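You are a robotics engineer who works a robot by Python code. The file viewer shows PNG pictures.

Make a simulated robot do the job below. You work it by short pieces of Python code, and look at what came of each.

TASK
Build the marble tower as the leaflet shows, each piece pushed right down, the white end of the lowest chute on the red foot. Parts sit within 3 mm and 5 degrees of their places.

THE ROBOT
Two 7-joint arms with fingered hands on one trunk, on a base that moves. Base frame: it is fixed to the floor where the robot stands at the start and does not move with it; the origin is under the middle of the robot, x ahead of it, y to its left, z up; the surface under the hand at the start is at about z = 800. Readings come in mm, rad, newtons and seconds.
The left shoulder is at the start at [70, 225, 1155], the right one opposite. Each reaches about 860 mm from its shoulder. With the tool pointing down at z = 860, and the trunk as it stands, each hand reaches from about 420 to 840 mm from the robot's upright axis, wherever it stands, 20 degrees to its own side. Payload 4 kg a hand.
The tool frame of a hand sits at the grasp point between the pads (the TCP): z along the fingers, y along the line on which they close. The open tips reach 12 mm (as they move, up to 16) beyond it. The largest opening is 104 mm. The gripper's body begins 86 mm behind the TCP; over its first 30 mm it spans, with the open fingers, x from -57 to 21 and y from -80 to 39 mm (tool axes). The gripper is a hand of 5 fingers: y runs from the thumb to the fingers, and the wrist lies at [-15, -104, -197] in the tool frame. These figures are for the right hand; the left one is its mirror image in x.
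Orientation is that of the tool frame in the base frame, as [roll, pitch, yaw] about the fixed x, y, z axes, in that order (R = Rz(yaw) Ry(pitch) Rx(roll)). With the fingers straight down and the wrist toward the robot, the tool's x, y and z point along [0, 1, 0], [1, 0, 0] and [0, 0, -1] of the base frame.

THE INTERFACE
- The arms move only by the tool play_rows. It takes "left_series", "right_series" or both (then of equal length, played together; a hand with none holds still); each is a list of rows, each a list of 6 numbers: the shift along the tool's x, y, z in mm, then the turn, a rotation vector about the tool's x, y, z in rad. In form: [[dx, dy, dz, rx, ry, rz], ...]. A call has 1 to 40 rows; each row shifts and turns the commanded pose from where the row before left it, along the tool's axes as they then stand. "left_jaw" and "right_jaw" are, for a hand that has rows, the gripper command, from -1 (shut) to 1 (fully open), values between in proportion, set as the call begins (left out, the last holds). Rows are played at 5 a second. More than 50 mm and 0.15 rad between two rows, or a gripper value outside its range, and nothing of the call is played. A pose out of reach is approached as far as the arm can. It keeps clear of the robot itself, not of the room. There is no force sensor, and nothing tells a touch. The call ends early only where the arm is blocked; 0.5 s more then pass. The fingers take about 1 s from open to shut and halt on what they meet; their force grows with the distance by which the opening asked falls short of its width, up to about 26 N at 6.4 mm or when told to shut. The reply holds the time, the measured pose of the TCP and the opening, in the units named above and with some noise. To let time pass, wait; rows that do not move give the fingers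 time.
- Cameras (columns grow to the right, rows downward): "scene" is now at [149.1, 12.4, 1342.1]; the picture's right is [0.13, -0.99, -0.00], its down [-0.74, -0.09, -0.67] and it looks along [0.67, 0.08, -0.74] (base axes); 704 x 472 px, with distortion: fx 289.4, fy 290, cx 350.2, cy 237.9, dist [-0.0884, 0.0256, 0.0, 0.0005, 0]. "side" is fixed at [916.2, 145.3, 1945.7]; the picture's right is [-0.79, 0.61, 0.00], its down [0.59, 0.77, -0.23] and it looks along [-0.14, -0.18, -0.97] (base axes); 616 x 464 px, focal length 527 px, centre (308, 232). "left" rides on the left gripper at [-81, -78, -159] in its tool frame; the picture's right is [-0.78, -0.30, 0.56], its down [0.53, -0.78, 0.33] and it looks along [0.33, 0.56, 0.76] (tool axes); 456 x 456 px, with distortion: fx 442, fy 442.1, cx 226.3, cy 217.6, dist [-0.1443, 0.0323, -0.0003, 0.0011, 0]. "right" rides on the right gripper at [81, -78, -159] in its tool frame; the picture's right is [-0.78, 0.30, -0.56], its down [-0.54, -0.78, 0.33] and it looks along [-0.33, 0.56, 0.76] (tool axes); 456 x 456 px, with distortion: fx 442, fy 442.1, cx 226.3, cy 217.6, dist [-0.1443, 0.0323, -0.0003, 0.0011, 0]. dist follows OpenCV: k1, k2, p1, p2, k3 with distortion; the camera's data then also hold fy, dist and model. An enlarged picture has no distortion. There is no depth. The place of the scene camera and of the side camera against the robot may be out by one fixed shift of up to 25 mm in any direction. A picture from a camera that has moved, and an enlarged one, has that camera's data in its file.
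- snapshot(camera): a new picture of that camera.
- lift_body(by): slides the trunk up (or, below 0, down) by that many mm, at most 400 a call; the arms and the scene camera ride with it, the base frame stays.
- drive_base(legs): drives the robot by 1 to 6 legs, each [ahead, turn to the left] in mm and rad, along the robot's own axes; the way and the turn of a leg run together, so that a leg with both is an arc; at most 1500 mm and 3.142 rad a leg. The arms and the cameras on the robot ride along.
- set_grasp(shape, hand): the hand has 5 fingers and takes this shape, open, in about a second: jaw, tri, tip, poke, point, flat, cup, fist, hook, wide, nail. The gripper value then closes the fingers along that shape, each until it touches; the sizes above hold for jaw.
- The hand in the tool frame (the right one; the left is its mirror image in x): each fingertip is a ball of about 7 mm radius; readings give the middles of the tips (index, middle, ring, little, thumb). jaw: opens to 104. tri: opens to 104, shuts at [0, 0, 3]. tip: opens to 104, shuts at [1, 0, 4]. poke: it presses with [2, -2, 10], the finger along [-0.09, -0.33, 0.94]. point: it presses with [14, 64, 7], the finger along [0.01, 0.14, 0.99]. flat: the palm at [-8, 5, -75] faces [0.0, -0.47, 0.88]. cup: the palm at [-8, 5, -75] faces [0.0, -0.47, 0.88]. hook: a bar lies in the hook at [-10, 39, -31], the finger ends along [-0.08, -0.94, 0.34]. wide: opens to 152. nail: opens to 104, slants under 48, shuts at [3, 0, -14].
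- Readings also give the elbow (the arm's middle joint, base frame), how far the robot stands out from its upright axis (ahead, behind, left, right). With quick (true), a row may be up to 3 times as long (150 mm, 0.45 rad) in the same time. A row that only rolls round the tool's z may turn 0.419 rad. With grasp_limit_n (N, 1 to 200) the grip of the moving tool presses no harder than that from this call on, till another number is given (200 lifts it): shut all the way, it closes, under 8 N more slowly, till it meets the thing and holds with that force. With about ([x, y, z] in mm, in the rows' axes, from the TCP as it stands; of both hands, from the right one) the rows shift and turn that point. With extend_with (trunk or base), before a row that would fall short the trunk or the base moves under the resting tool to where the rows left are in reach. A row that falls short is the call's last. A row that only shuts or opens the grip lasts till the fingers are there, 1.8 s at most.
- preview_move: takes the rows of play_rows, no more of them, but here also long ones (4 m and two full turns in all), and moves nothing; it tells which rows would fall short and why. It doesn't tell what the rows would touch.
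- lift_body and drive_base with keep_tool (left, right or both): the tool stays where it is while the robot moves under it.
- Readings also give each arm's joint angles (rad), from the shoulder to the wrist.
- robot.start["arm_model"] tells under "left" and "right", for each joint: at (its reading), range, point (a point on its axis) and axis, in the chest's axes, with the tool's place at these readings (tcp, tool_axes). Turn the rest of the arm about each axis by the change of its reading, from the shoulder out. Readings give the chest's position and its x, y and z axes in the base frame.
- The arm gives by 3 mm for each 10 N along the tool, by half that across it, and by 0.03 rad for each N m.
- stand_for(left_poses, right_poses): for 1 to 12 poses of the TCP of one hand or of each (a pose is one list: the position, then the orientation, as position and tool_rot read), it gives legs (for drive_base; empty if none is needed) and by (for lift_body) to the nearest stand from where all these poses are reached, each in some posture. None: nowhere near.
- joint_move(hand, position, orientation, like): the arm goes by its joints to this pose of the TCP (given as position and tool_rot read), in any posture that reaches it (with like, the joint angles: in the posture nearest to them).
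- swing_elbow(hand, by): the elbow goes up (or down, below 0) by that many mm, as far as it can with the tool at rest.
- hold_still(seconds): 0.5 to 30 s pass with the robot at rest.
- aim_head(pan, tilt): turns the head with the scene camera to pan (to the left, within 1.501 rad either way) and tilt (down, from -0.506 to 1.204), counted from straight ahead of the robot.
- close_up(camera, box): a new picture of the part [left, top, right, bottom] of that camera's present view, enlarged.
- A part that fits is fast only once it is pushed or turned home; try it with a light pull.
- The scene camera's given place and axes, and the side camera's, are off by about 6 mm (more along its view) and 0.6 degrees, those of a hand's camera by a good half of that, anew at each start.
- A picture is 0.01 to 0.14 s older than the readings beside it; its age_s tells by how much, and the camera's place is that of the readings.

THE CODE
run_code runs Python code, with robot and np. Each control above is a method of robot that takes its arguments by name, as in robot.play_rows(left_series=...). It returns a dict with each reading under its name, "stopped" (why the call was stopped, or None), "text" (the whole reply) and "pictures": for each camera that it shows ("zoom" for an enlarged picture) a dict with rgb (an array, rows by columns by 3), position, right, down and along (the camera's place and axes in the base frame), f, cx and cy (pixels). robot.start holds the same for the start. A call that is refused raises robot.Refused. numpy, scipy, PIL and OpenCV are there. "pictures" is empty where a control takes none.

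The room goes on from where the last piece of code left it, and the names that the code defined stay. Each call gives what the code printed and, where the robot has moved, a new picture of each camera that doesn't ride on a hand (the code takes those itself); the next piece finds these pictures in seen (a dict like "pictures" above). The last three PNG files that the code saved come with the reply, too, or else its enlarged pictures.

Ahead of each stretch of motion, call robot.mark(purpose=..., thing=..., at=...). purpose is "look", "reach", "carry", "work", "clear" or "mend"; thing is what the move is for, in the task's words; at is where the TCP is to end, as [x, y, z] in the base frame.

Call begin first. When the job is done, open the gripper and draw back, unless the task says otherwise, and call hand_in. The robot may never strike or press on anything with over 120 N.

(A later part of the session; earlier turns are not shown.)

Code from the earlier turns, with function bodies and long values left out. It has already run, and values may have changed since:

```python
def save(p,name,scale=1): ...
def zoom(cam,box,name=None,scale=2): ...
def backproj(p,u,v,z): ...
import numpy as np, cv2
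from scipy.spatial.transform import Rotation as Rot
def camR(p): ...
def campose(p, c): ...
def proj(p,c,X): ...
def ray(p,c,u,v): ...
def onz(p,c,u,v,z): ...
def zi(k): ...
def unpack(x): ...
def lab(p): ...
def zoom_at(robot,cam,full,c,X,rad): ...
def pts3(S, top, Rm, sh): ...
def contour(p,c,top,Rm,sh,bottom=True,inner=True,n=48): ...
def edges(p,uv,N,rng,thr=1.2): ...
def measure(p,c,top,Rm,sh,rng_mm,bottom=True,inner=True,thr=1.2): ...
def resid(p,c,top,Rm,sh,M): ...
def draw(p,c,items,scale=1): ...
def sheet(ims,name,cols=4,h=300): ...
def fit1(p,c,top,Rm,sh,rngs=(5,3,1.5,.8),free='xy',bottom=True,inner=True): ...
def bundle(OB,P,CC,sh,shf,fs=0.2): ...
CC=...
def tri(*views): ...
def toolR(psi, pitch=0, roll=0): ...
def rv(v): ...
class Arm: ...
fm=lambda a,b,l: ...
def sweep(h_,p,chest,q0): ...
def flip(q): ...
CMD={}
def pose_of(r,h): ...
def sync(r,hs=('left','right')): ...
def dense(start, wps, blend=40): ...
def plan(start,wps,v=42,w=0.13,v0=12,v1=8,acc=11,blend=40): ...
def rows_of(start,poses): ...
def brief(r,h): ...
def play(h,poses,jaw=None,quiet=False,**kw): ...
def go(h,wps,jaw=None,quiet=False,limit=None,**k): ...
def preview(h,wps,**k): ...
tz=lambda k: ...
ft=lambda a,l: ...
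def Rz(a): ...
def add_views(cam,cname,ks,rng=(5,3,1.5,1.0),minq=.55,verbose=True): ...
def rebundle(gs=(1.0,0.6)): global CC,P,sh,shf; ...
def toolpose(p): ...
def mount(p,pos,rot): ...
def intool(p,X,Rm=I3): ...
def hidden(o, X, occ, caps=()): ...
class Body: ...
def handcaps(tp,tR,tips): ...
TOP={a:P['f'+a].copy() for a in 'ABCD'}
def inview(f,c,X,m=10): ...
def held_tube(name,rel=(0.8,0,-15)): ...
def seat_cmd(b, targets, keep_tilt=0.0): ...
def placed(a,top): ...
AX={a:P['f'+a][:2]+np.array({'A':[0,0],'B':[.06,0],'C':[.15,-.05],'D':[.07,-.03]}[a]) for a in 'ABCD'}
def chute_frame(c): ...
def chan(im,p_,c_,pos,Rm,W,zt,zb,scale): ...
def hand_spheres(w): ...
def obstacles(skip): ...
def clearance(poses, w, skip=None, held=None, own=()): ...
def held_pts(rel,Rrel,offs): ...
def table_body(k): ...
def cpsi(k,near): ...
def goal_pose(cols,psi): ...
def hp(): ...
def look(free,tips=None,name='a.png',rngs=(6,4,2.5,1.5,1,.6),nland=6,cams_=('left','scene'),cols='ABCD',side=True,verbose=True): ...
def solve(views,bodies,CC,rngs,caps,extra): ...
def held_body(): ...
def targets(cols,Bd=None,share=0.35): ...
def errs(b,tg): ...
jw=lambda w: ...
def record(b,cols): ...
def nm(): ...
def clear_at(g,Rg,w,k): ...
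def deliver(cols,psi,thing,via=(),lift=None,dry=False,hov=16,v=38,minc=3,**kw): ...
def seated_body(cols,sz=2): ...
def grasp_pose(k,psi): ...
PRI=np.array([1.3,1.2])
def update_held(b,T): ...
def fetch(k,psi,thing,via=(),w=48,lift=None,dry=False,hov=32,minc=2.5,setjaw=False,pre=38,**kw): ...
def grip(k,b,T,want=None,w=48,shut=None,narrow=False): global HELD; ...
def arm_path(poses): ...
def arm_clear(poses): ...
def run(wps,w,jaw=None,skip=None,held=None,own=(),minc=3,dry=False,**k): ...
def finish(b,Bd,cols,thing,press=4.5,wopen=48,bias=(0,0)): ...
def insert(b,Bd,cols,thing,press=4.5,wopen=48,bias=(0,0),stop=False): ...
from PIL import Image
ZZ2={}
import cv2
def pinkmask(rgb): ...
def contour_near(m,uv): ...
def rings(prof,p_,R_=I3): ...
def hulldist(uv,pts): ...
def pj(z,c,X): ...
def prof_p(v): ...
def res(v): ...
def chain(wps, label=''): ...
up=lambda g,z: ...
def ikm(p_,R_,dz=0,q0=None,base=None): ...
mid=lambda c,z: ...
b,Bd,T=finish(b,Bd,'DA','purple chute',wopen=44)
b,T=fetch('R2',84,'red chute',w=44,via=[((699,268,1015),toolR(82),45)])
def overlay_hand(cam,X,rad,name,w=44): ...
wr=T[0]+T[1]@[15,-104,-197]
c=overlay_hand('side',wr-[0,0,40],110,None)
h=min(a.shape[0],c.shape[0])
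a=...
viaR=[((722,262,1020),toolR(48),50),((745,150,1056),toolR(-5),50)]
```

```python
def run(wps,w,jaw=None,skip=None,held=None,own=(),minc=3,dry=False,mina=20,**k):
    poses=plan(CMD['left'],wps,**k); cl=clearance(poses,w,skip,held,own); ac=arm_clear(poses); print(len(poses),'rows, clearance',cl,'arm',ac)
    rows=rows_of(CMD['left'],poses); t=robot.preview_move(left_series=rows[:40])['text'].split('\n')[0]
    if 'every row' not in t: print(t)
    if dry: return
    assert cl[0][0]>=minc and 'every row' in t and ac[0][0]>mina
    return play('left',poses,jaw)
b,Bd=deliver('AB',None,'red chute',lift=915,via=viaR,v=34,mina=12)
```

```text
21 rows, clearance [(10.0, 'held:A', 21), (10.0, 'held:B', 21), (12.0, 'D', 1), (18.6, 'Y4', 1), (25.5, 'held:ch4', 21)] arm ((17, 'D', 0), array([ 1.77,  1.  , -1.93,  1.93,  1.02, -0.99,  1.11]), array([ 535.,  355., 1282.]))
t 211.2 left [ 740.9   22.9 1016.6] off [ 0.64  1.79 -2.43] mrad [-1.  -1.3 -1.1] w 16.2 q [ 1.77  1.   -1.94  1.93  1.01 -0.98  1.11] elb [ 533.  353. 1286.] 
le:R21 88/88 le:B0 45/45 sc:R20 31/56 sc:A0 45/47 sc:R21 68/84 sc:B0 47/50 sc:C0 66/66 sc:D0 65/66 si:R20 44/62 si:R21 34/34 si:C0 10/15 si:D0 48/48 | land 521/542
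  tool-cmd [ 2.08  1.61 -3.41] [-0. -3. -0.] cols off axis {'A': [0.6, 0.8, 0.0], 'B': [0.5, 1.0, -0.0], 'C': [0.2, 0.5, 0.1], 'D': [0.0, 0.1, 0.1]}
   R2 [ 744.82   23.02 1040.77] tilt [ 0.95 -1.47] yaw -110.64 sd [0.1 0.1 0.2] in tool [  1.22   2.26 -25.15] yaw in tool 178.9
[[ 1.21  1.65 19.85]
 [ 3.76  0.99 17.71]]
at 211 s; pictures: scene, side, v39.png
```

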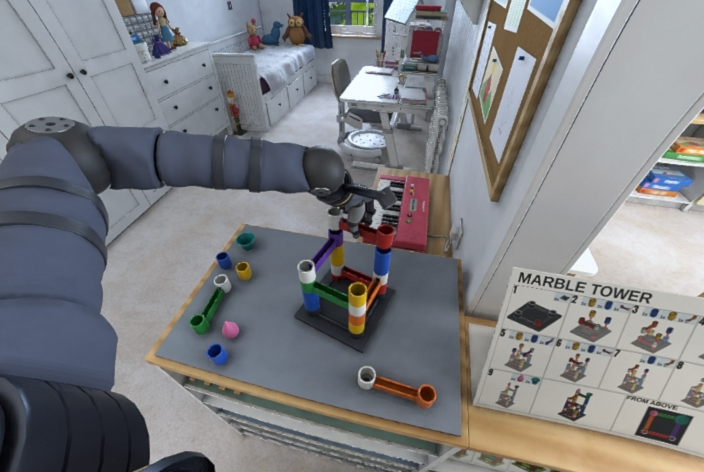

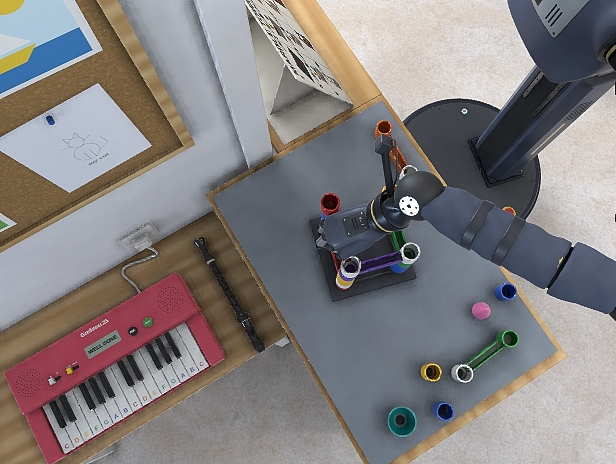

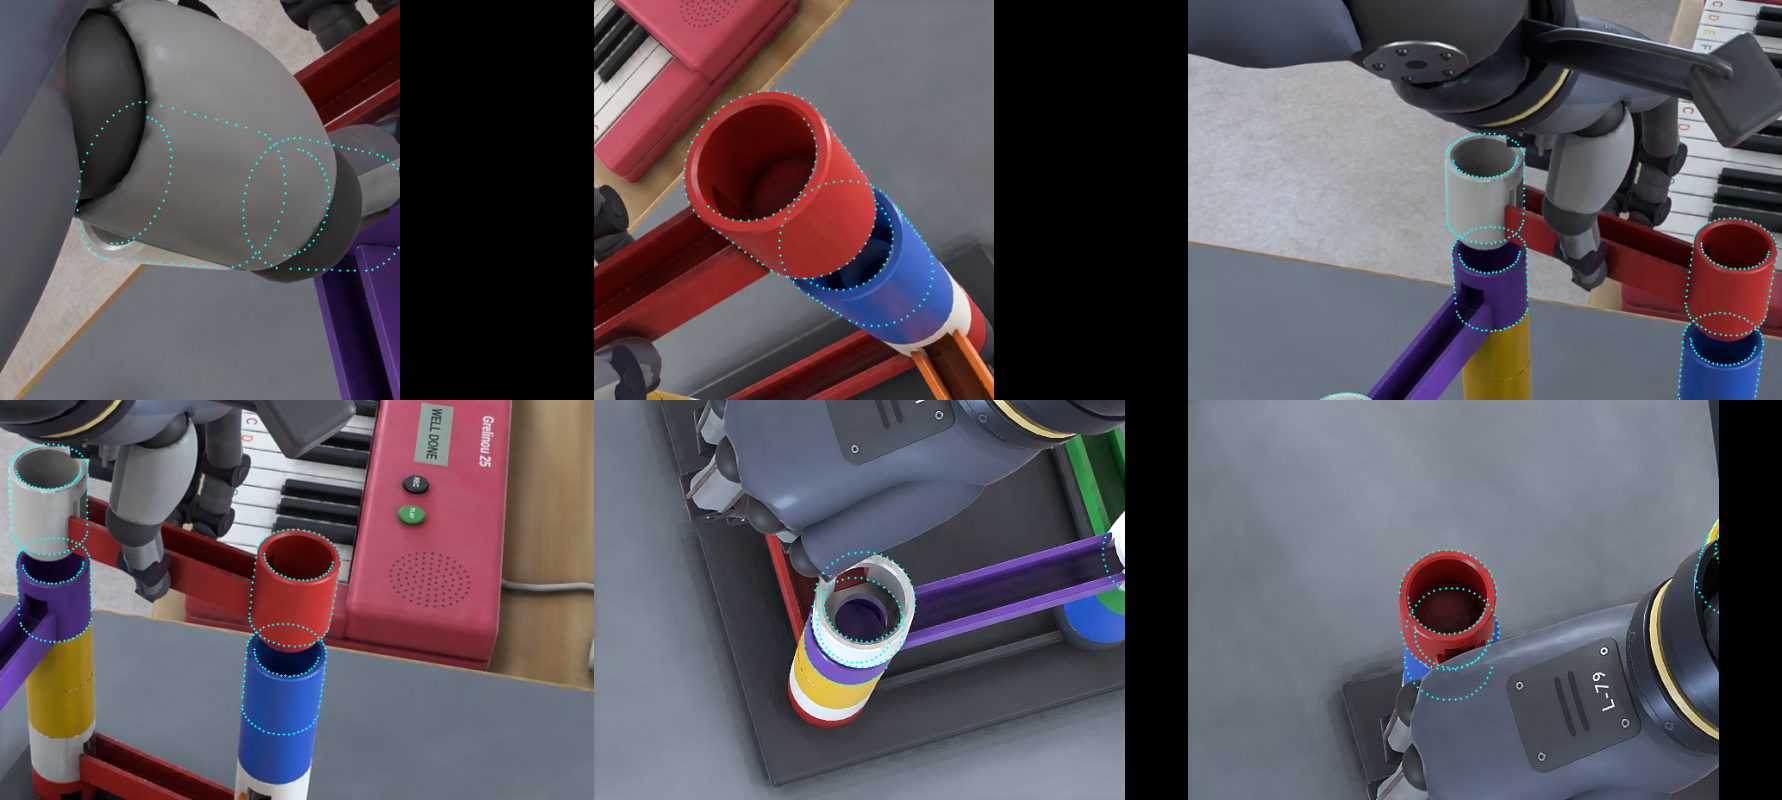

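```python
b,Bd=insert(b,Bd,'AB','red chute',stop=True)
```

```text
le:R21 88/88 le:B0 17/18 sc:R20 27/44 sc:R21 77/87 sc:A0 27/32 sc:B0 32/37 sc:C0 65/66 sc:D0 64/65 si:R20 44/59 si:R21 40/40 si:C0 25/26 si:D0 48/48 | land 532/561
  tool-cmd [ 1.92  0.47 -1.01] [ 1. -3. -2.] cols off axis {'A': [0.3, 0.6, -0.0], 'B': [0.3, 0.8, 0.0], 'C': [0.1, 0.5, 0.1], 'D': [0.0, 0.2, 0.1]}
   R2 [ 741.95   21.84 1027.57] tilt [-0.01 -0.14] yaw -112.00 sd [0.1 0.1 0.2] in tool [  1.23   2.25 -25.17] yaw in tool 178.9
  in socket [[0.37, -0.81, 5.7], [0.22, -0.45, 5.4]]
at 212 s; pictures: scene, side, v40.png
```

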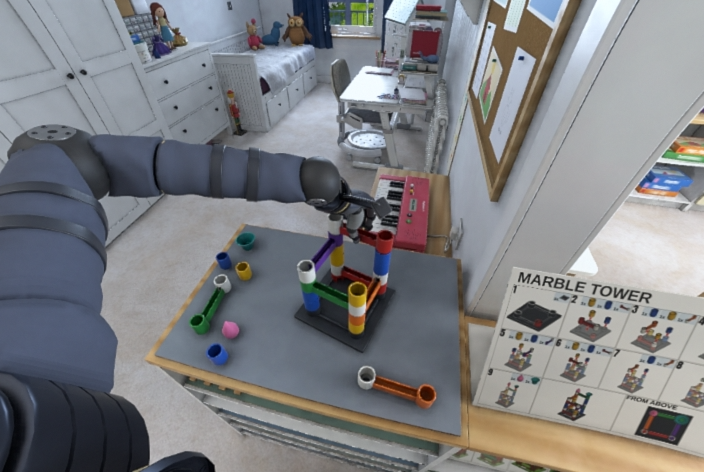

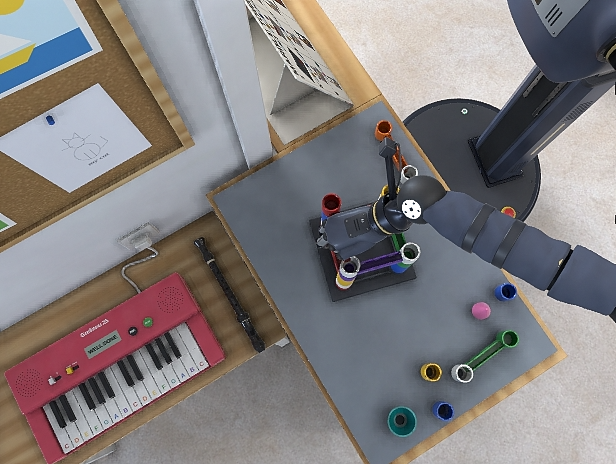

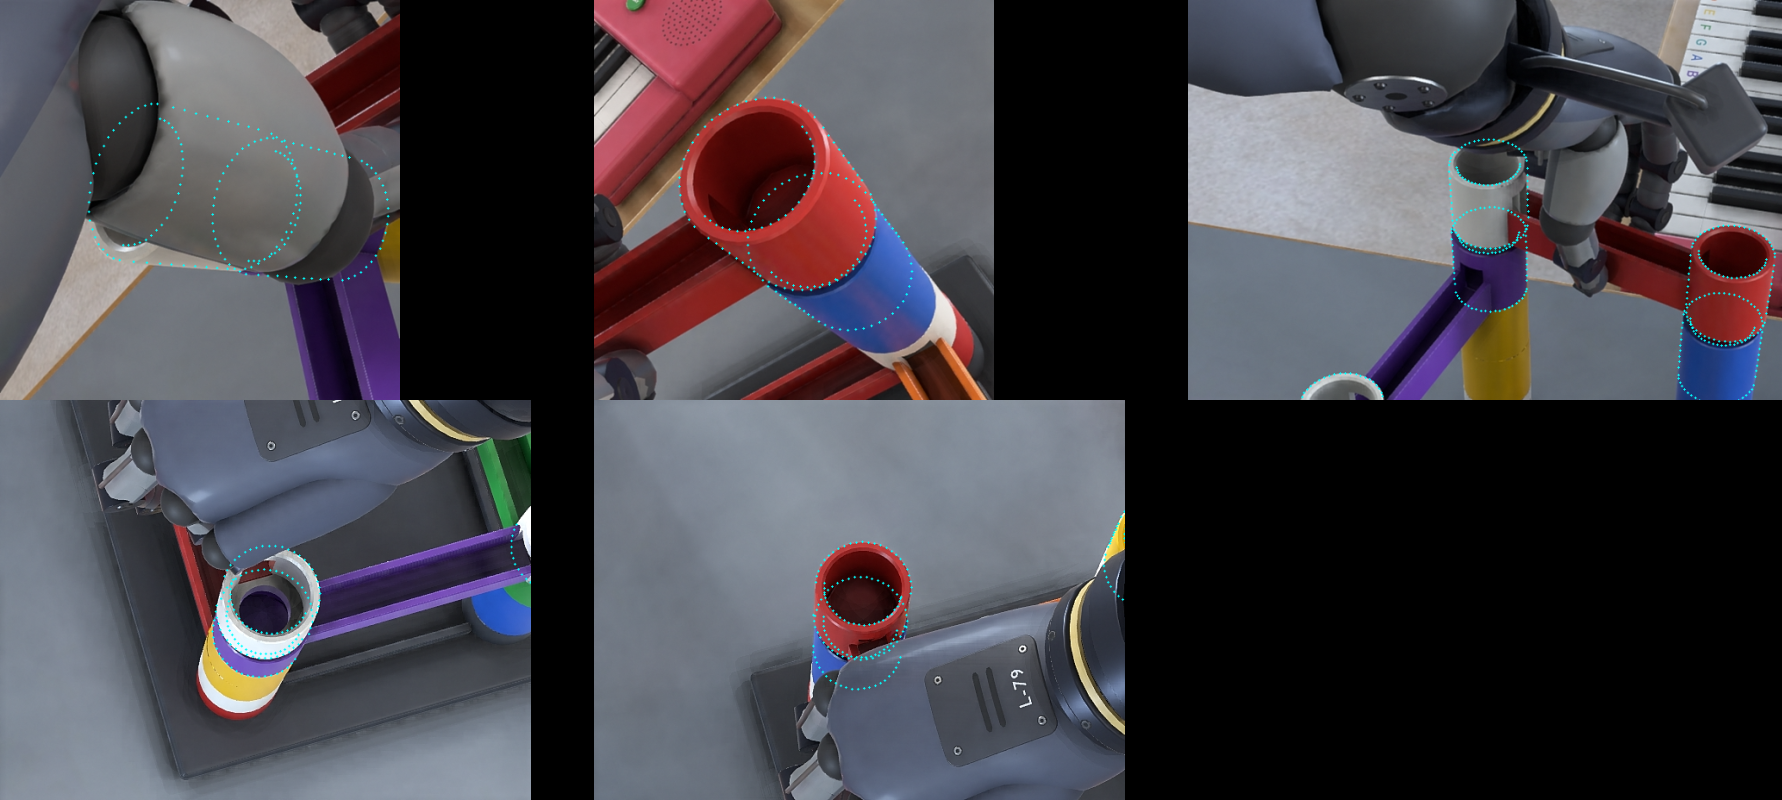

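```python
b,Bd,T=finish(b,Bd,'AB','red chute',wopen=48)
for k in('Y4','B6','B5'):
    print(k,[(psi,clear_at(*grasp_pose(k,psi),48,k)[0][:2]) for psi in range(-70,50,15)])
fetch('Y4',-30,'yellow tube',via=[((742,270,1050),toolR(-28),60)],dry=True)
```

```text
t 213.2 left [740.1  21.2 997.8] off [2.14 0.44 4.47] mrad [ 0.3 -5.2 -3.1] w 16.1 q [ 1.72  1.02 -1.95  1.94  0.93 -0.92  1.14] elb [ 537.  360. 1270.] 
le:R21 88/89 le:B0 13/13 sc:R20 31/40 sc:R21 78/88 sc:A0 8/9 sc:B0 15/16 sc:C0 65/66 sc:D0 65/65 si:R20 39/59 si:R21 36/38 si:C0 25/25 si:D0 48/48 | land 547/573
  tool-cmd [ 1.99  1.12 -0.64] [ 2. -3. -4.] cols off axis {'A': [0.4, 0.5, -0.0], 'B': [0.2, 0.8, 0.0], 'C': [0.1, 0.5, 0.1], 'D': [0.1, 0.1, 0.1]}
   R2 [ 741.82   23.05 1022.15] tilt [-0.29  0.12] yaw -112.00 sd [0.1 0.1 0.2] in tool [  1.37   2.04 -29.43] yaw in tool 178.9
  RESULT off axis [[0.52, 0.45, 0.11], [0.38, 0.89, 0.12]]
Y4 [(-70, (7.0, 'G2w')), (-55, (-0.7, 'G2w')), (-40, (-3.5, 'G2w')), (-25, (0.4, 'G2w')), (-10, (8.7, 'G2w')), (5, (18.7, 'G2w')), (20, (24.6, 'B6')), (35, (16.5, 'B6'))]
B6 [(-70, (18.3, 'fun')), (-55, (11.5, 'fun')), (-40, (9.1, 'fun')), (-25, (10.8, 'fun')), (-10, (9.2, 'fun')), (5, (12.7, 'fun')), (20, (16.0, 'G2w')), (35, (18.1, 'G2w'))]
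B5 [(-70, (22.2, 'pink')), (-55, (20.4, 'pink')), (-40, (12.8, 'pink')), (-25, (6.9, 'pink')), (-10, (5.4, 'pink')), (5, (6.3, 'pink')), (20, (5.8, 'pink')), (35, (10.6, 'pink'))]
at grasp [(-1.5, 'G2w', 2), (12.9, 'G2', 2), (38.7, 'B6', 2)]
15 rows, clearance [(11.9, 'ch5', 1), (16.5, 'G2w', 15), (18.3, 'A', 1), (30.4, 'B', 1), (33.5, 'G2', 15)] arm ((159, 'A', 0), array([ 1.64,  1.52, -2.25,  1.52,  1.94, -0.35, -0.46]), array([ 409.,  465., 1242.]))
at 215 s; pictures: scene, side, v41.png
```

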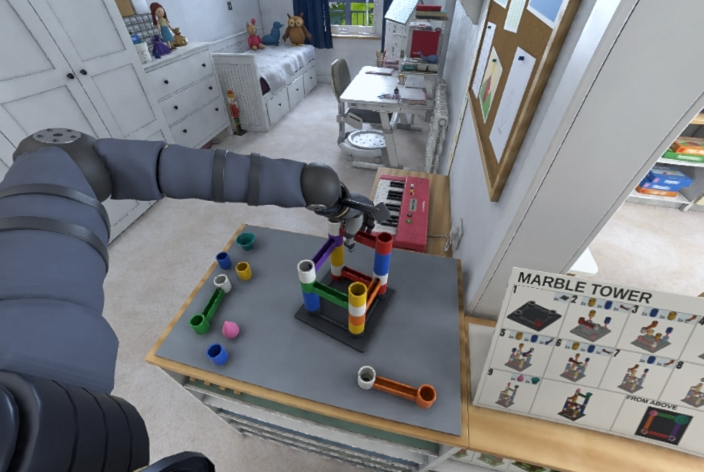

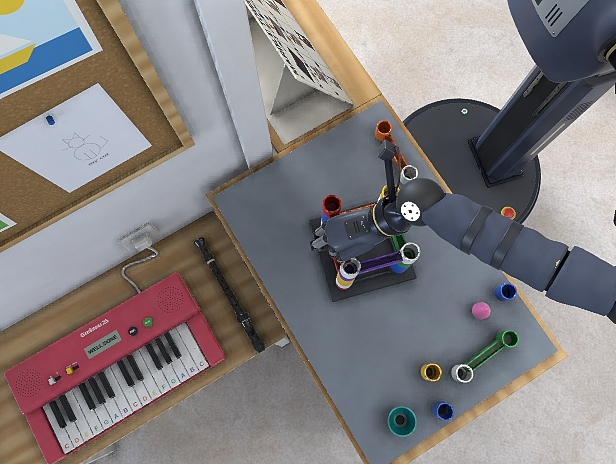

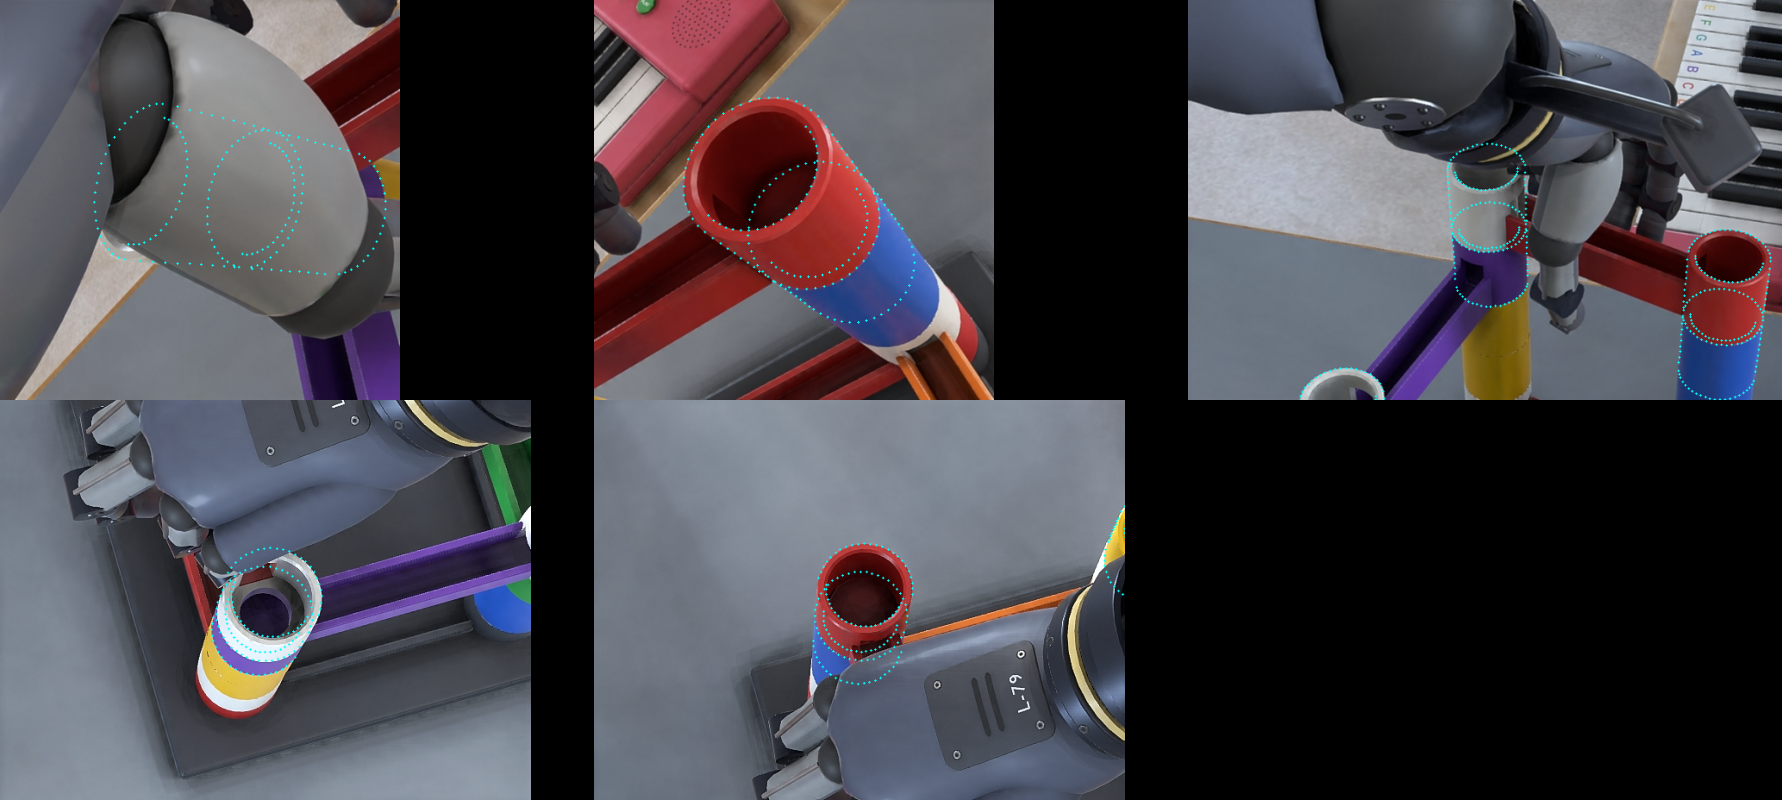

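```python
if 'look0' not in globals(): look0=look
def look(free,**kw):
    Bd,T,cc=look0(free,**kw)
    e=np.linalg.norm(Rot.from_matrix(T[1]@CMD['left'][1].T).as_rotvec())
    if e>0.017 and free and 'cols' not in kw:
        print('  (hand camera fit doubtful, refit on the near columns only)')
        near=[a for a in 'ABCD' if min(np.linalg.norm(TOP[a][:2]-t[:2]) for t in free[0].tops()[0])<40]
        if near:
            for b_ in free: b_.x=np.zeros(6)
            Bd2,T,cc=look0(free,cols=''.join(near),**kw); Bd.update(Bd2)
    return Bd,T,cc
b,T=fetch('Y4',3,'yellow tube',via=[((742,255,1050),toolR(-6),70)])
r=grip('Y4',b,T)
viaY=[((705,270,1040),toolR(-18),60),((630,90,1068),toolR(-42),40)]
deliver('C',-47,'yellow tube',lift=915,via=viaY,v=36,dry=True)
```

```text
at grasp [(17.3, 'G2w', 2), (28.3, 'G2', 2), (32.7, 'B6', 2)]
15 rows, clearance [(11.9, 'ch5', 1), (18.2, 'A', 1), (26.4, 'G2w', 15), (30.4, 'B', 1), (41.2, 'B6', 15)] arm ((159, 'A', 0), array([ 1.63,  1.52, -2.23,  1.72,  0.74, -0.55,  1.18]), array([ 408.,  465., 1242.]))
t 218.4 left [739.4 331.9 868.1] off [ 0.25 -1.83 -0.93] mrad [-0.8 -3.6 -5.2] w 48.5 q [ 1.47  1.52 -2.07  1.71  0.72 -0.55  1.18] elb [ 408.  464. 1241.] 
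le:Y40 88/88 sc:Y40 66/68 sc:A0 66/66 sc:B0 64/66 sc:C0 66/66 sc:D0 65/66 si:Y40 25/26 si:A0 49/49 si:B0 48/49 si:C0 65/65 si:D0 48/48 | land 557/577
  tool-cmd [ 0.94  1.76 -3.08] [-1. -2. -8.] cols off axis {'A': [0.5, 0.9, 0.1], 'B': [0.2, 0.9, -0.0], 'C': [0.1, 0.4, 0.1], 'D': [0.1, 0.1, 0.1]}
   Y4 [740.02 334.88 849.02] tilt [-0.01 -0.  ] yaw -0.00 sd [0.1 0.1 0.1] in tool [-0.59 -0.13 16.93] 
grip clearance [(17.6, 'G2w', 3), (28.6, 'G2', 3), (32.8, 'B6', 3)]
t 220.6 left [740.3 332.3 834.2] off [ 1.2  -1.11 -2.9 ] mrad [-0.8 -3.6 -5.2] w 29.4 q [ 1.38  1.45 -2.09  1.64  0.6  -0.48  1.34] elb [ 427.  454. 1232.] 
  tips [[-8.5, 21.8, 2.8], [9.9, 20.6, 3.5], [-1.5, -20.5, 2.3]]
17 rows, clearance [(10.0, 'held:C', 17), (20.8, 'G2w', 1), (29.3, 'C', 17), (29.3, 'held:G2w', 1), (33.4, 'G2', 1)] arm ((163, 'D', 0), array([ 1.65,  1.19, -1.78,  2.32,  1.04, -0.97,  0.83]), array([ 499.,  401., 1261.]))
at 221 s; pictures: scene, side, v42.png
```

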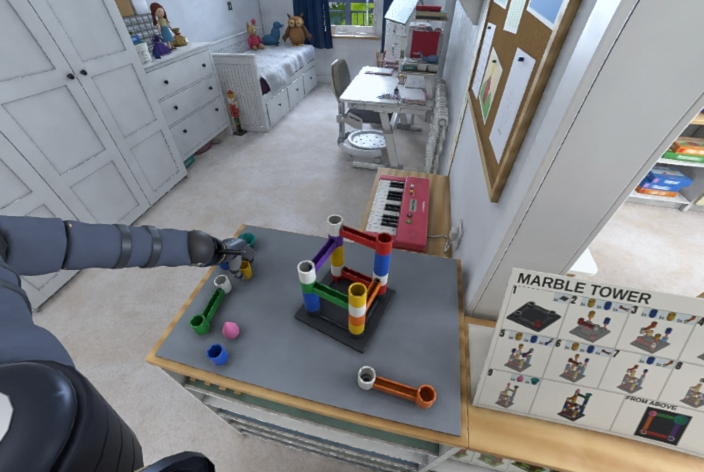

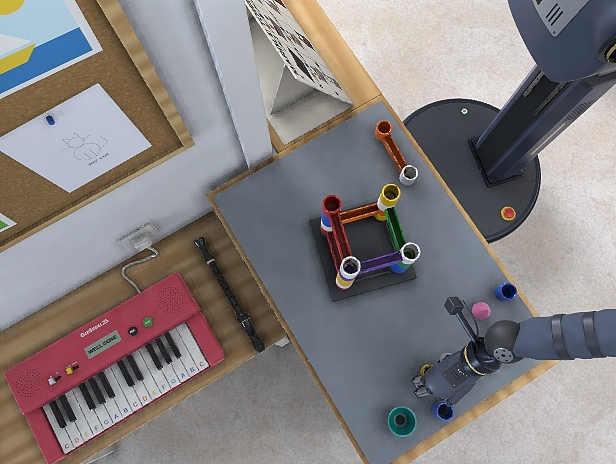

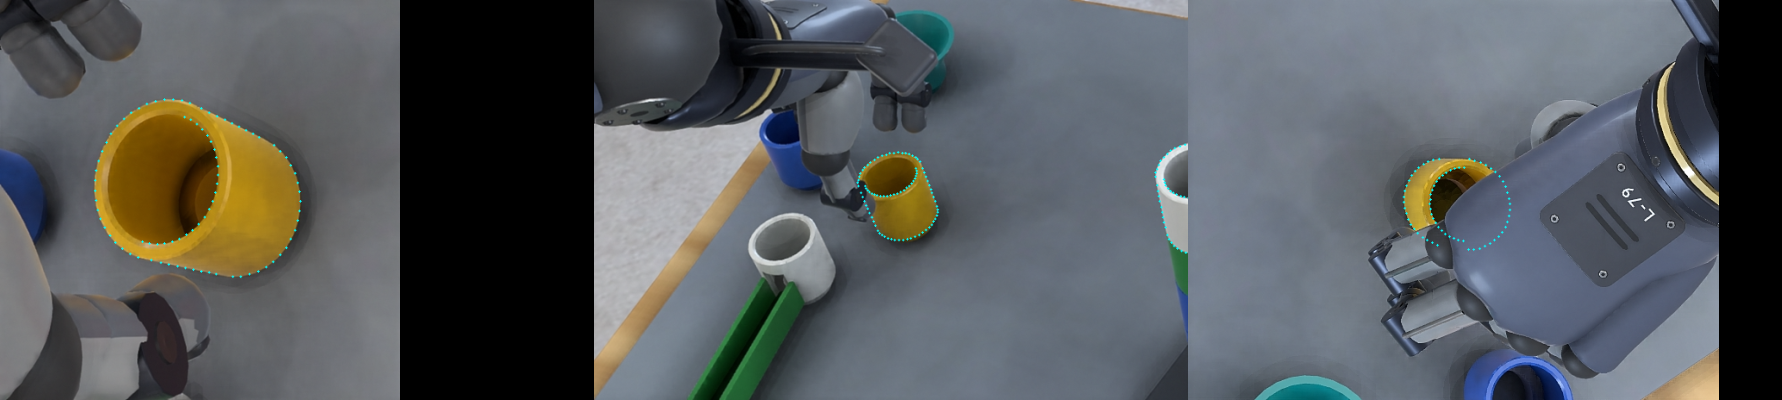

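```python
b,Bd=deliver('C',-50,'yellow tube',lift=915,via=[((700,260,1042),toolR(-20),60),((628,85,1062),toolR(-45),40)],v=36)
b,Bd,T=insert(b,Bd,'C','yellow tube')
```

```text
17 rows, clearance [(10.0, 'held:C', 17), (20.7, 'G2w', 1), (29.3, 'C', 17), (29.3, 'held:G2w', 1), (33.4, 'G2', 1)] arm ((163, 'D', 0), array([ 1.65,  1.2 , -1.78,  2.31,  1.08, -0.94,  0.75]), array([ 497.,  403., 1261.]))
t 224.5 left [ 605.2   10.4 1025.4] off [-0.93  0.51 -0.63] mrad [-3.4 -1.5  1.9] w 26.7 q [ 1.63  1.2  -1.76  2.31  1.06 -0.93  0.75] elb [ 494.  405. 1263.] 
le:Y40 64/67 le:C0 33/41 le:A0 2/7 sc:Y40 48/56 sc:C0 42/44 sc:A0 16/26 sc:B0 33/33 sc:D0 64/65 si:A0 49/49 si:B0 48/49 si:D0 48/48 | land 481/517
  tool-cmd [ 0.32  1.35 -2.88] [-6. 11. 13.] cols off axis {'A': [0.6, 0.9, 0.2], 'B': [0.2, 0.9, 0.0], 'C': [0.0, 0.3, -0.0], 'D': [0.1, 0.1, 0.0]}
   Y4 [ 609.55    9.95 1039.62] tilt [ 2.36 -2.31] yaw 0.05 sd [0.5 0.2 0.6] in tool [  1.31   2.96 -16.49] 
  (hand camera fit doubtful, refit on the near columns only)
le:Y40 61/62 le:C0 33/41 sc:Y40 50/57 sc:C0 42/44 | land 483/518
  tool-cmd [-0.74  1.38 -1.12] [-3. -0.  2.] cols off axis {'C': [0.2, 0.4, 0.0]}
   Y4 [ 608.37    9.91 1041.32] tilt [ 1.72 -2.45] yaw 0.04 sd [0.6 0.3 0.7] in tool [  1.37   3.01 -16.41] 
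[[-0.07  0.07 19.31]]
le:Y40 65/66 le:C0 16/19 sc:Y40 65/68 sc:C0 19/24 sc:A0 47/48 sc:B0 42/42 sc:D0 51/57 si:A0 49/49 si:B0 48/49 si:D0 48/48 | land 487/518
  tool-cmd [ 0.1   1.87 -0.98] [ 1.  1. -7.] cols off axis {'A': [0.5, 0.9, 0.2], 'B': [0.2, 0.9, 0.0], 'C': [-0.2, 0.8, -0.0], 'D': [0.1, 0.1, 0.0]}
   Y4 [ 607.19   11.86 1026.78] tilt [-0.13 -0.39] yaw -0.00 sd [0.7 0.2 0.9] in tool [  1.51   3.21 -16.39] 
  in socket [[0.06, 0.59, 4.75]]
t 226.7 left [ 604.5   11.5 1006.3] off [1.24 1.3  4.32] mrad [-0.9 -1.4 -9. ] w 27.3 q [ 1.58  1.23 -1.81  2.33  0.92 -0.84  0.8 ] elb [ 490.  410. 1251.] 
le:Y40 66/68 le:C0 14/16 sc:Y40 66/69 sc:C0 17/17 sc:A0 64/64 sc:B0 47/47 sc:D0 43/49 si:A0 49/49 si:B0 48/49 si:D0 48/48 | land 481/517
  tool-cmd [ 0.33  3.31 -1.24] [ 2.  3. -8.] cols off axis {'A': [0.5, 0.9, 0.1], 'B': [0.2, 0.9, 0.1], 'C': [-0.3, 0.9, -0.0], 'D': [0.1, 0.0, 0.0]}
   Y4 [ 607.31   12.83 1022.55] tilt [-0.28 -0.14] yaw -0.00 sd [0.6 0.2 0.8] in tool [  2.31   3.95 -21.66] 
  RESULT off axis [[0.18, 1.68, 0.52]]
at 228 s; pictures: scene, side, v43.png, v44.png
```

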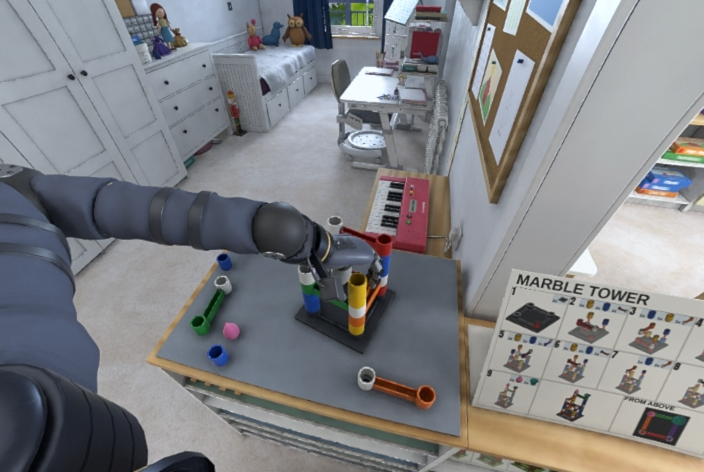

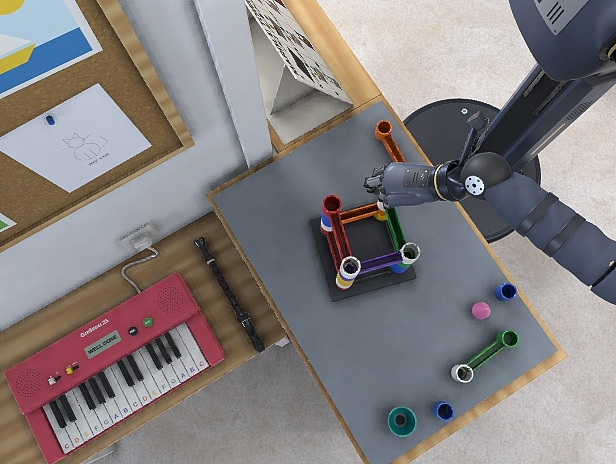

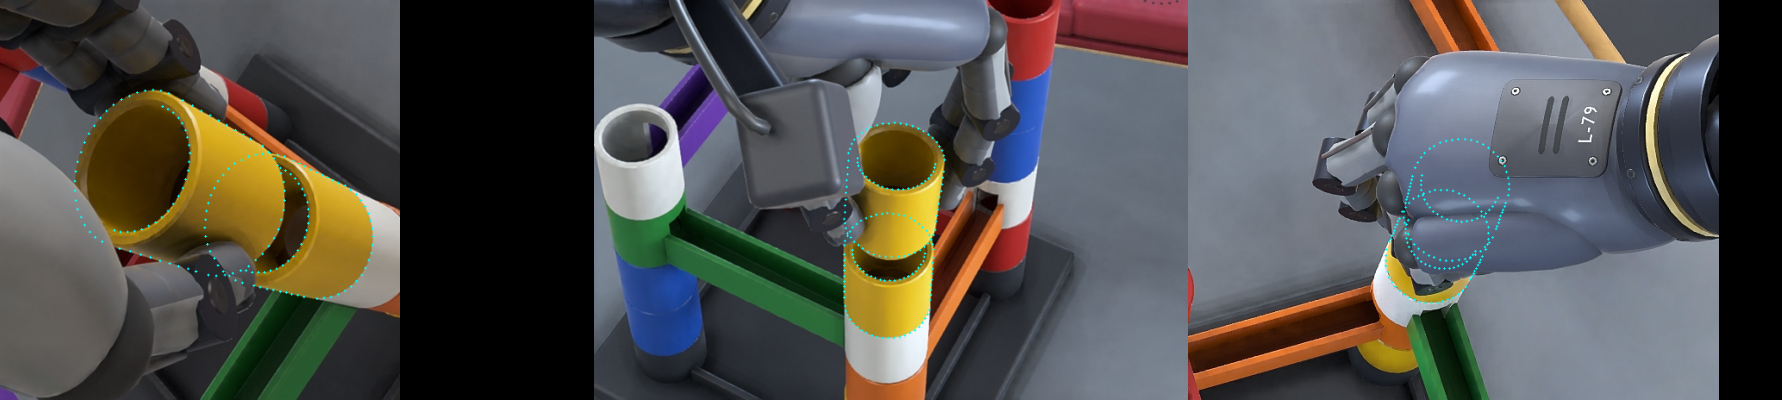

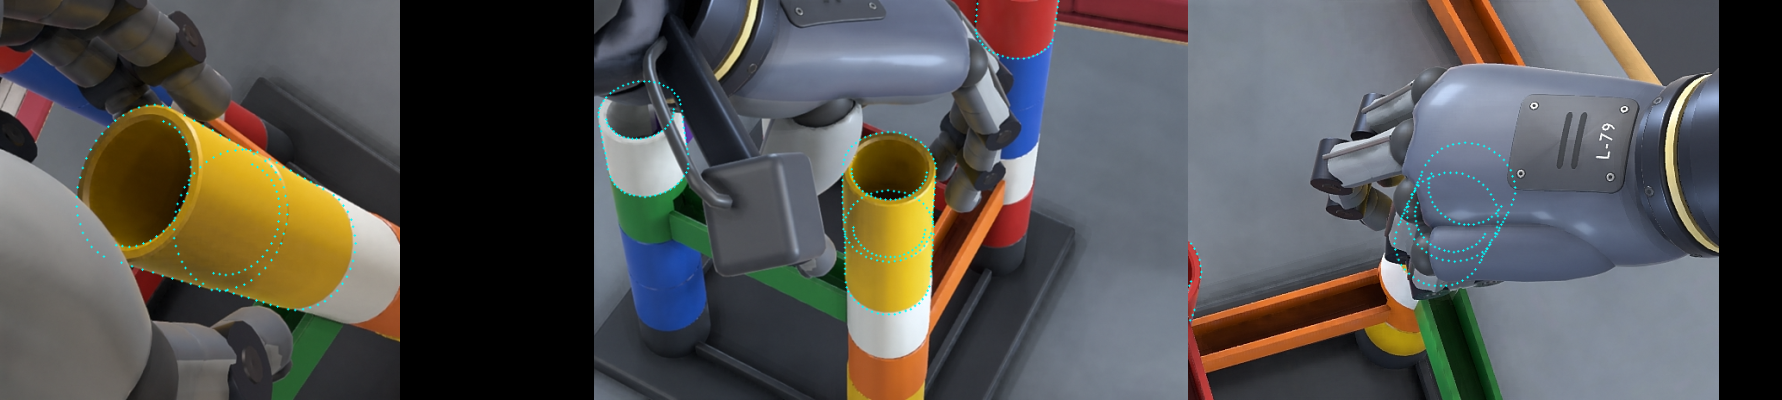

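```python
print(ikm(*grasp_pose('B5',-58)),ikm(np.r_[grasp_pose('B5',-58)[0][:2],1000],toolR(-58)))
fetch('B5',-58,'blue tube',via=[((545,215,1040),toolR(-58),70)],dry=True)
fetch('B6',-65,'blue tube',via=[((730,320,1050),toolR(-60),70)],dry=True)
```

```text
(array([ 0.08,  1.83, -1.29,  2.  ,  0.78,  0.27,  0.25]), np.float64(0.51), 4, np.float64(0.0)) (array([ 1.32,  2.25, -1.69,  2.25,  2.05, -0.77, -0.98]), np.float64(0.26), 4, np.float64(0.0))
at grasp [(22.0, 'pink', 2), (55.5, 'G2c', 2), (72.0, 'G2', 2)]
14 rows, clearance [(5.3, 'C', 2), (32.7, 'pink', 14), (58.8, 'B', 1), (65.0, 'ch3', 1), (67.0, 'D', 6)] arm ((162, 'C', 0), array([ 1.73,  2.15, -2.32,  2.07,  1.79, -0.63, -1.04]), array([ 206.,  489., 1217.]))
at grasp [(15.7, 'fun', 2), (58.0, 'G2w', 2), (66.0, 'G2', 2)]
17 rows, clearance [(5.3, 'C', 2), (26.8, 'fun', 17), (58.8, 'B', 1), (59.9, 'G2w', 17), (63.7, 'D', 7)] arm ((162, 'C', 0), array([ 1.26,  1.24, -1.96,  0.73,  2.8 , -1.07, -1.79]), array([ 480.,  415., 1212.]))
at 228 s; pictures: scene, side
```

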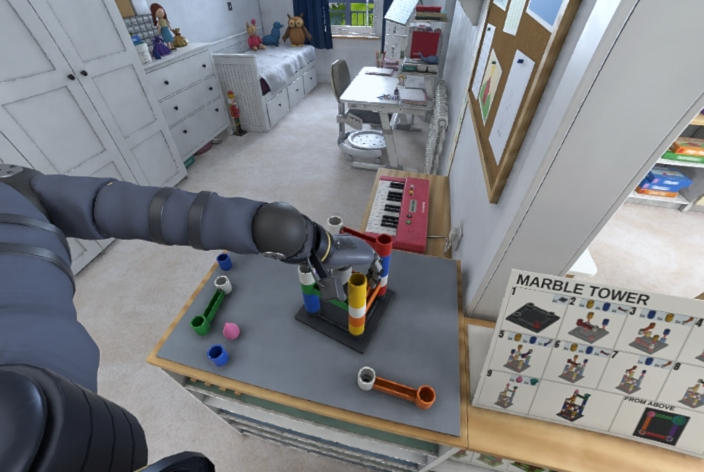

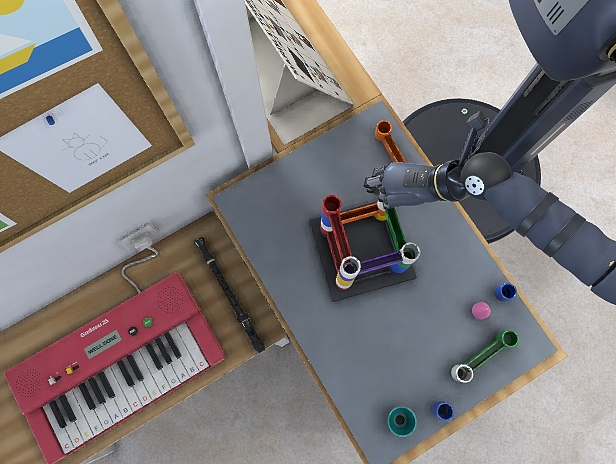

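```python
b,T=fetch('B5',-58,'blue tube',via=[((560,200,1045),toolR(-56),70)],pre=45)
r=grip('B5',b,T)
viaB=[((545,255,1035),toolR(-54),60)]
deliver('D',-45,'blue tube',lift=920,via=viaB,v=36,dry=True)
```

```text
at grasp [(22.0, 'pink', 2), (55.5, 'G2c', 2), (72.0, 'G2', 2)]
14 rows, clearance [(5.3, 'C', 2), (32.7, 'pink', 14), (58.8, 'B', 1), (63.9, 'D', 6), (65.0, 'ch3', 1)] arm ((162, 'C', 0), array([ 1.73,  2.15, -2.32,  2.07,  1.79, -0.63, -1.05]), array([ 207.,  490., 1218.]))
t 231.4 left [507.9 309.4 868.7] off [ 1.99  4.03 -0.33] mrad [ 3.3 -0.3 -5.5] w 48.1 q [ 1.76  2.17 -2.33  2.06  1.78 -0.67 -1.05] elb [ 202.  487. 1213.] 
le:B50 88/88 sc:B50 82/84 sc:A0 64/66 sc:B0 64/66 sc:C0 66/66 sc:D0 65/66 si:B50 18/22 si:A0 49/49 si:B0 48/49 si:C0 66/66 si:D0 48/48 | land 418/439
  tool-cmd [-0.27  6.27 -2.27] [ 5.  1. -6.] cols off axis {'A': [0.5, 0.9, 0.1], 'B': [0.1, 0.9, 0.0], 'C': [0.2, 1.7, 0.1], 'D': [0.1, 0.0, 0.0]}
   B5 [506.95 306.77 849.02] tilt [-0.   -0.01] yaw -0.00 sd [0.1 0.2 0.1] in tool [-1.48  4.91 17.72] 
grip clearance [(21.7, 'pink', 3), (56.7, 'G2c', 3), (73.0, 'G2', 3)]
t 233.5 left [509.5 306.2 837. ] off [2.96 3.34 0.71] mrad [ 3.8 -1.2 -5.5] w 28.2 q [ 1.82  2.12 -2.46  2.    1.78 -0.59 -1.09] elb [ 220.  491. 1199.] 
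  tips [[-9.4, 23.2, 4.2], [9.2, 19.8, 3.0], [0.7, -19.6, 1.9]]
14 rows, clearance [(10.0, 'held:D', 14), (24.6, 'pink', 1), (25.5, 'held:ch4', 14), (29.3, 'D', 14), (29.7, 'held:pink', 1)] arm ((203, 'D', 13), array([ 1.62,  1.51, -1.73,  2.2 ,  1.31, -0.86,  0.33]), array([ 414.,  462., 1252.]))
at 234 s; pictures: scene, side, v45.png
```

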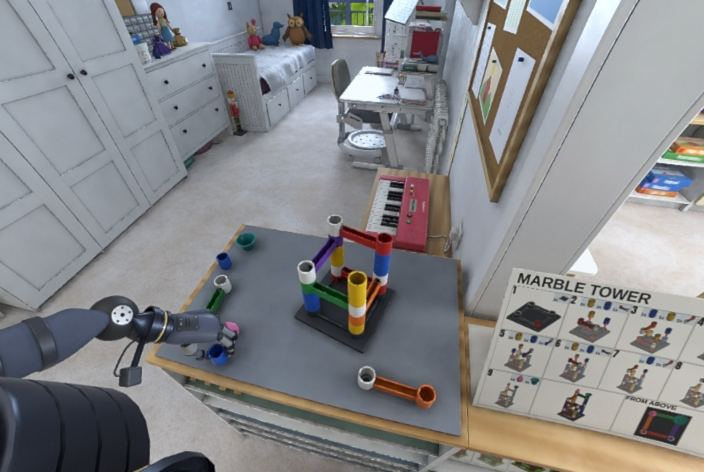

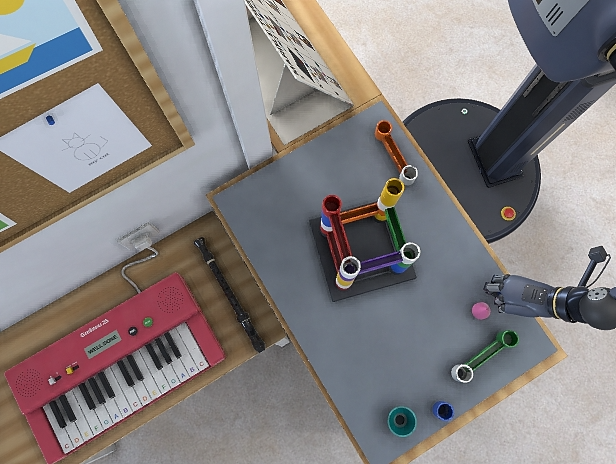

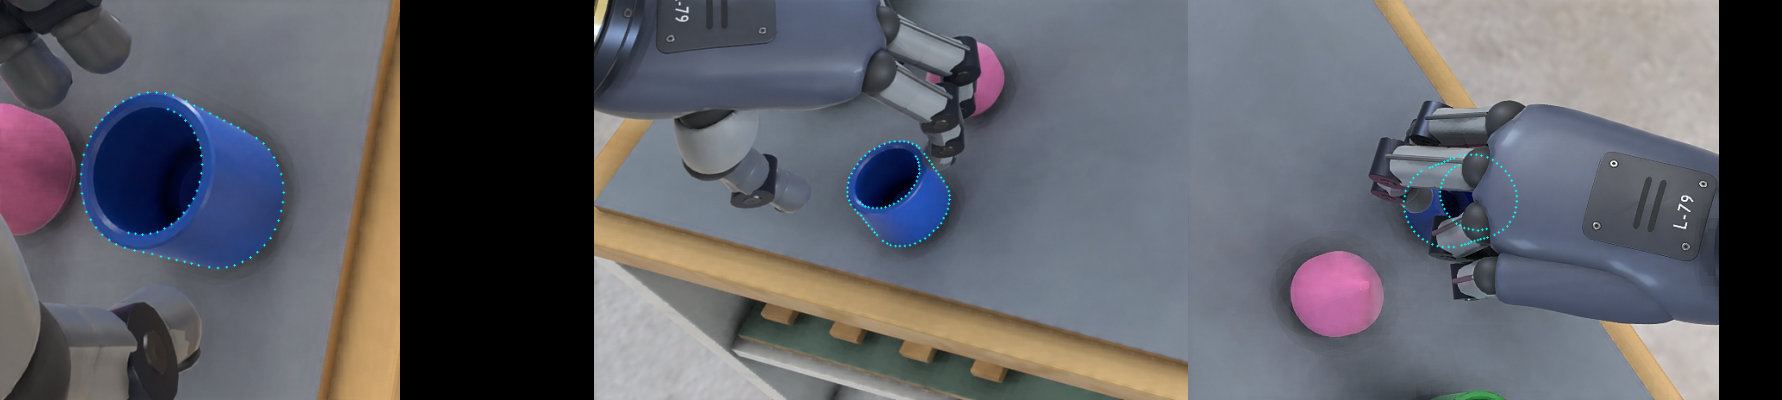

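```python
F={c:robot.snapshot(camera=c)['pictures'][c] for c in('scene','side')}
for c in F: ZZ2['fun',c]=zoom_at(robot,c,F[c],CC[c],np.array([849,367,832.]),45)
TOP['C'][:2]=AX['C']+[0.2,1.7]
b,Bd=deliver('D',-47,'blue tube',lift=920,via=[((565,235,1030),toolR(-54),60)],v=36)
b,Bd,T=insert(b,Bd,'D','blue tube')
```

```text
13 rows, clearance [(10.0, 'held:D', 13), (24.7, 'pink', 1), (25.5, 'held:ch4', 13), (29.3, 'D', 13), (29.7, 'held:pink', 1)] arm ((203, 'D', 12), array([ 1.66,  1.51, -1.77,  2.18,  1.35, -0.85,  0.27]), array([ 414.,  462., 1253.]))
t 236.6 left [ 648.9  121.5 1025.6] off [-2.14 -0.37 -0.43] mrad [ 2.3 -1.9 -8.5] w 28.2 q [ 1.66  1.51 -1.78  2.19  1.33 -0.84  0.28] elb [ 414.  463. 1257.] 
le:B50 76/76 le:D0 30/31 le:B0 62/65 le:C0 68/68 sc:B50 72/74 sc:D0 44/45 sc:A0 63/65 sc:B0 64/66 sc:C0 66/66 si:A0 49/49 si:B0 47/48 si:C0 66/66 | land 474/502
  tool-cmd [-1.66  0.8  -1.23] [ 5. -2. -8.] cols off axis {'A': [0.5, 0.9, 0.0], 'B': [0.1, 0.9, -0.1], 'C': [0.2, 1.7, 0.2], 'D': [0.1, -0.0, 0.1]}
   B5 [ 648.93  119.44 1040.35] tilt [ 0.33 -0.93] yaw 0.00 sd [0.3 0.2 0.3] in tool [ -2.45   2.05 -15.57] 
[[-3.5  -3.19 18.26]]
le:B50 76/76 le:D0 25/26 le:A0 8/9 le:B0 38/38 le:C0 67/67 sc:B50 80/83 sc:D0 35/36 sc:A0 60/62 sc:B0 63/66 sc:C0 66/66 si:A0 49/49 si:B0 48/49 si:C0 66/66 | land 472/502
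  tool-cmd [ 0.82  1.39 -1.12] [-0. -0. -0.] cols off axis {'A': [0.5, 0.9, 0.1], 'B': [0.2, 0.9, -0.0], 'C': [0.2, 1.7, 0.2], 'D': [-0.3, -0.0, 0.0]}
   B5 [ 653.04  123.66 1026.63] tilt [0.24 0.32] yaw -0.00 sd [0.2 0.2 0.3] in tool [ -2.39   2.1  -15.51] 
  in socket [[0.78, 0.24, 4.59]]
t 238.5 left [ 652.3  125.7 1005.6] off [0.24 0.25 2.5 ] mrad [-5.2 -7.3 -2.4] w 28.8 q [ 1.61  1.52 -1.81  2.17  1.3  -0.75  0.26] elb [ 409.  464. 1252.] 
le:B50 85/88 le:D0 14/15 le:A0 4/6 le:C0 67/67 sc:B50 87/88 sc:D0 15/16 sc:A0 59/64 sc:B0 64/66 sc:C0 66/66 si:A0 49/49 si:B0 48/49 si:C0 66/66 | land 473/504
  tool-cmd [ 0.91  2.32 -2.47] [ 2. -0. -1.] cols off axis {'A': [0.6, 0.9, 0.1], 'B': [0.2, 0.9, 0.0], 'C': [0.2, 1.8, 0.2], 'D': [-0.0, 0.3, 0.0]}
   B5 [ 651.96  123.63 1022.06] tilt [-0.28 -0.2 ] yaw -0.00 sd [0.2 0.2 0.3] in tool [ -3.68   2.66 -21.38] 
  RESULT off axis [[-0.06, 0.54, 0.03]]
at 240 s; pictures: scene, side, v46.png, v47.png
```

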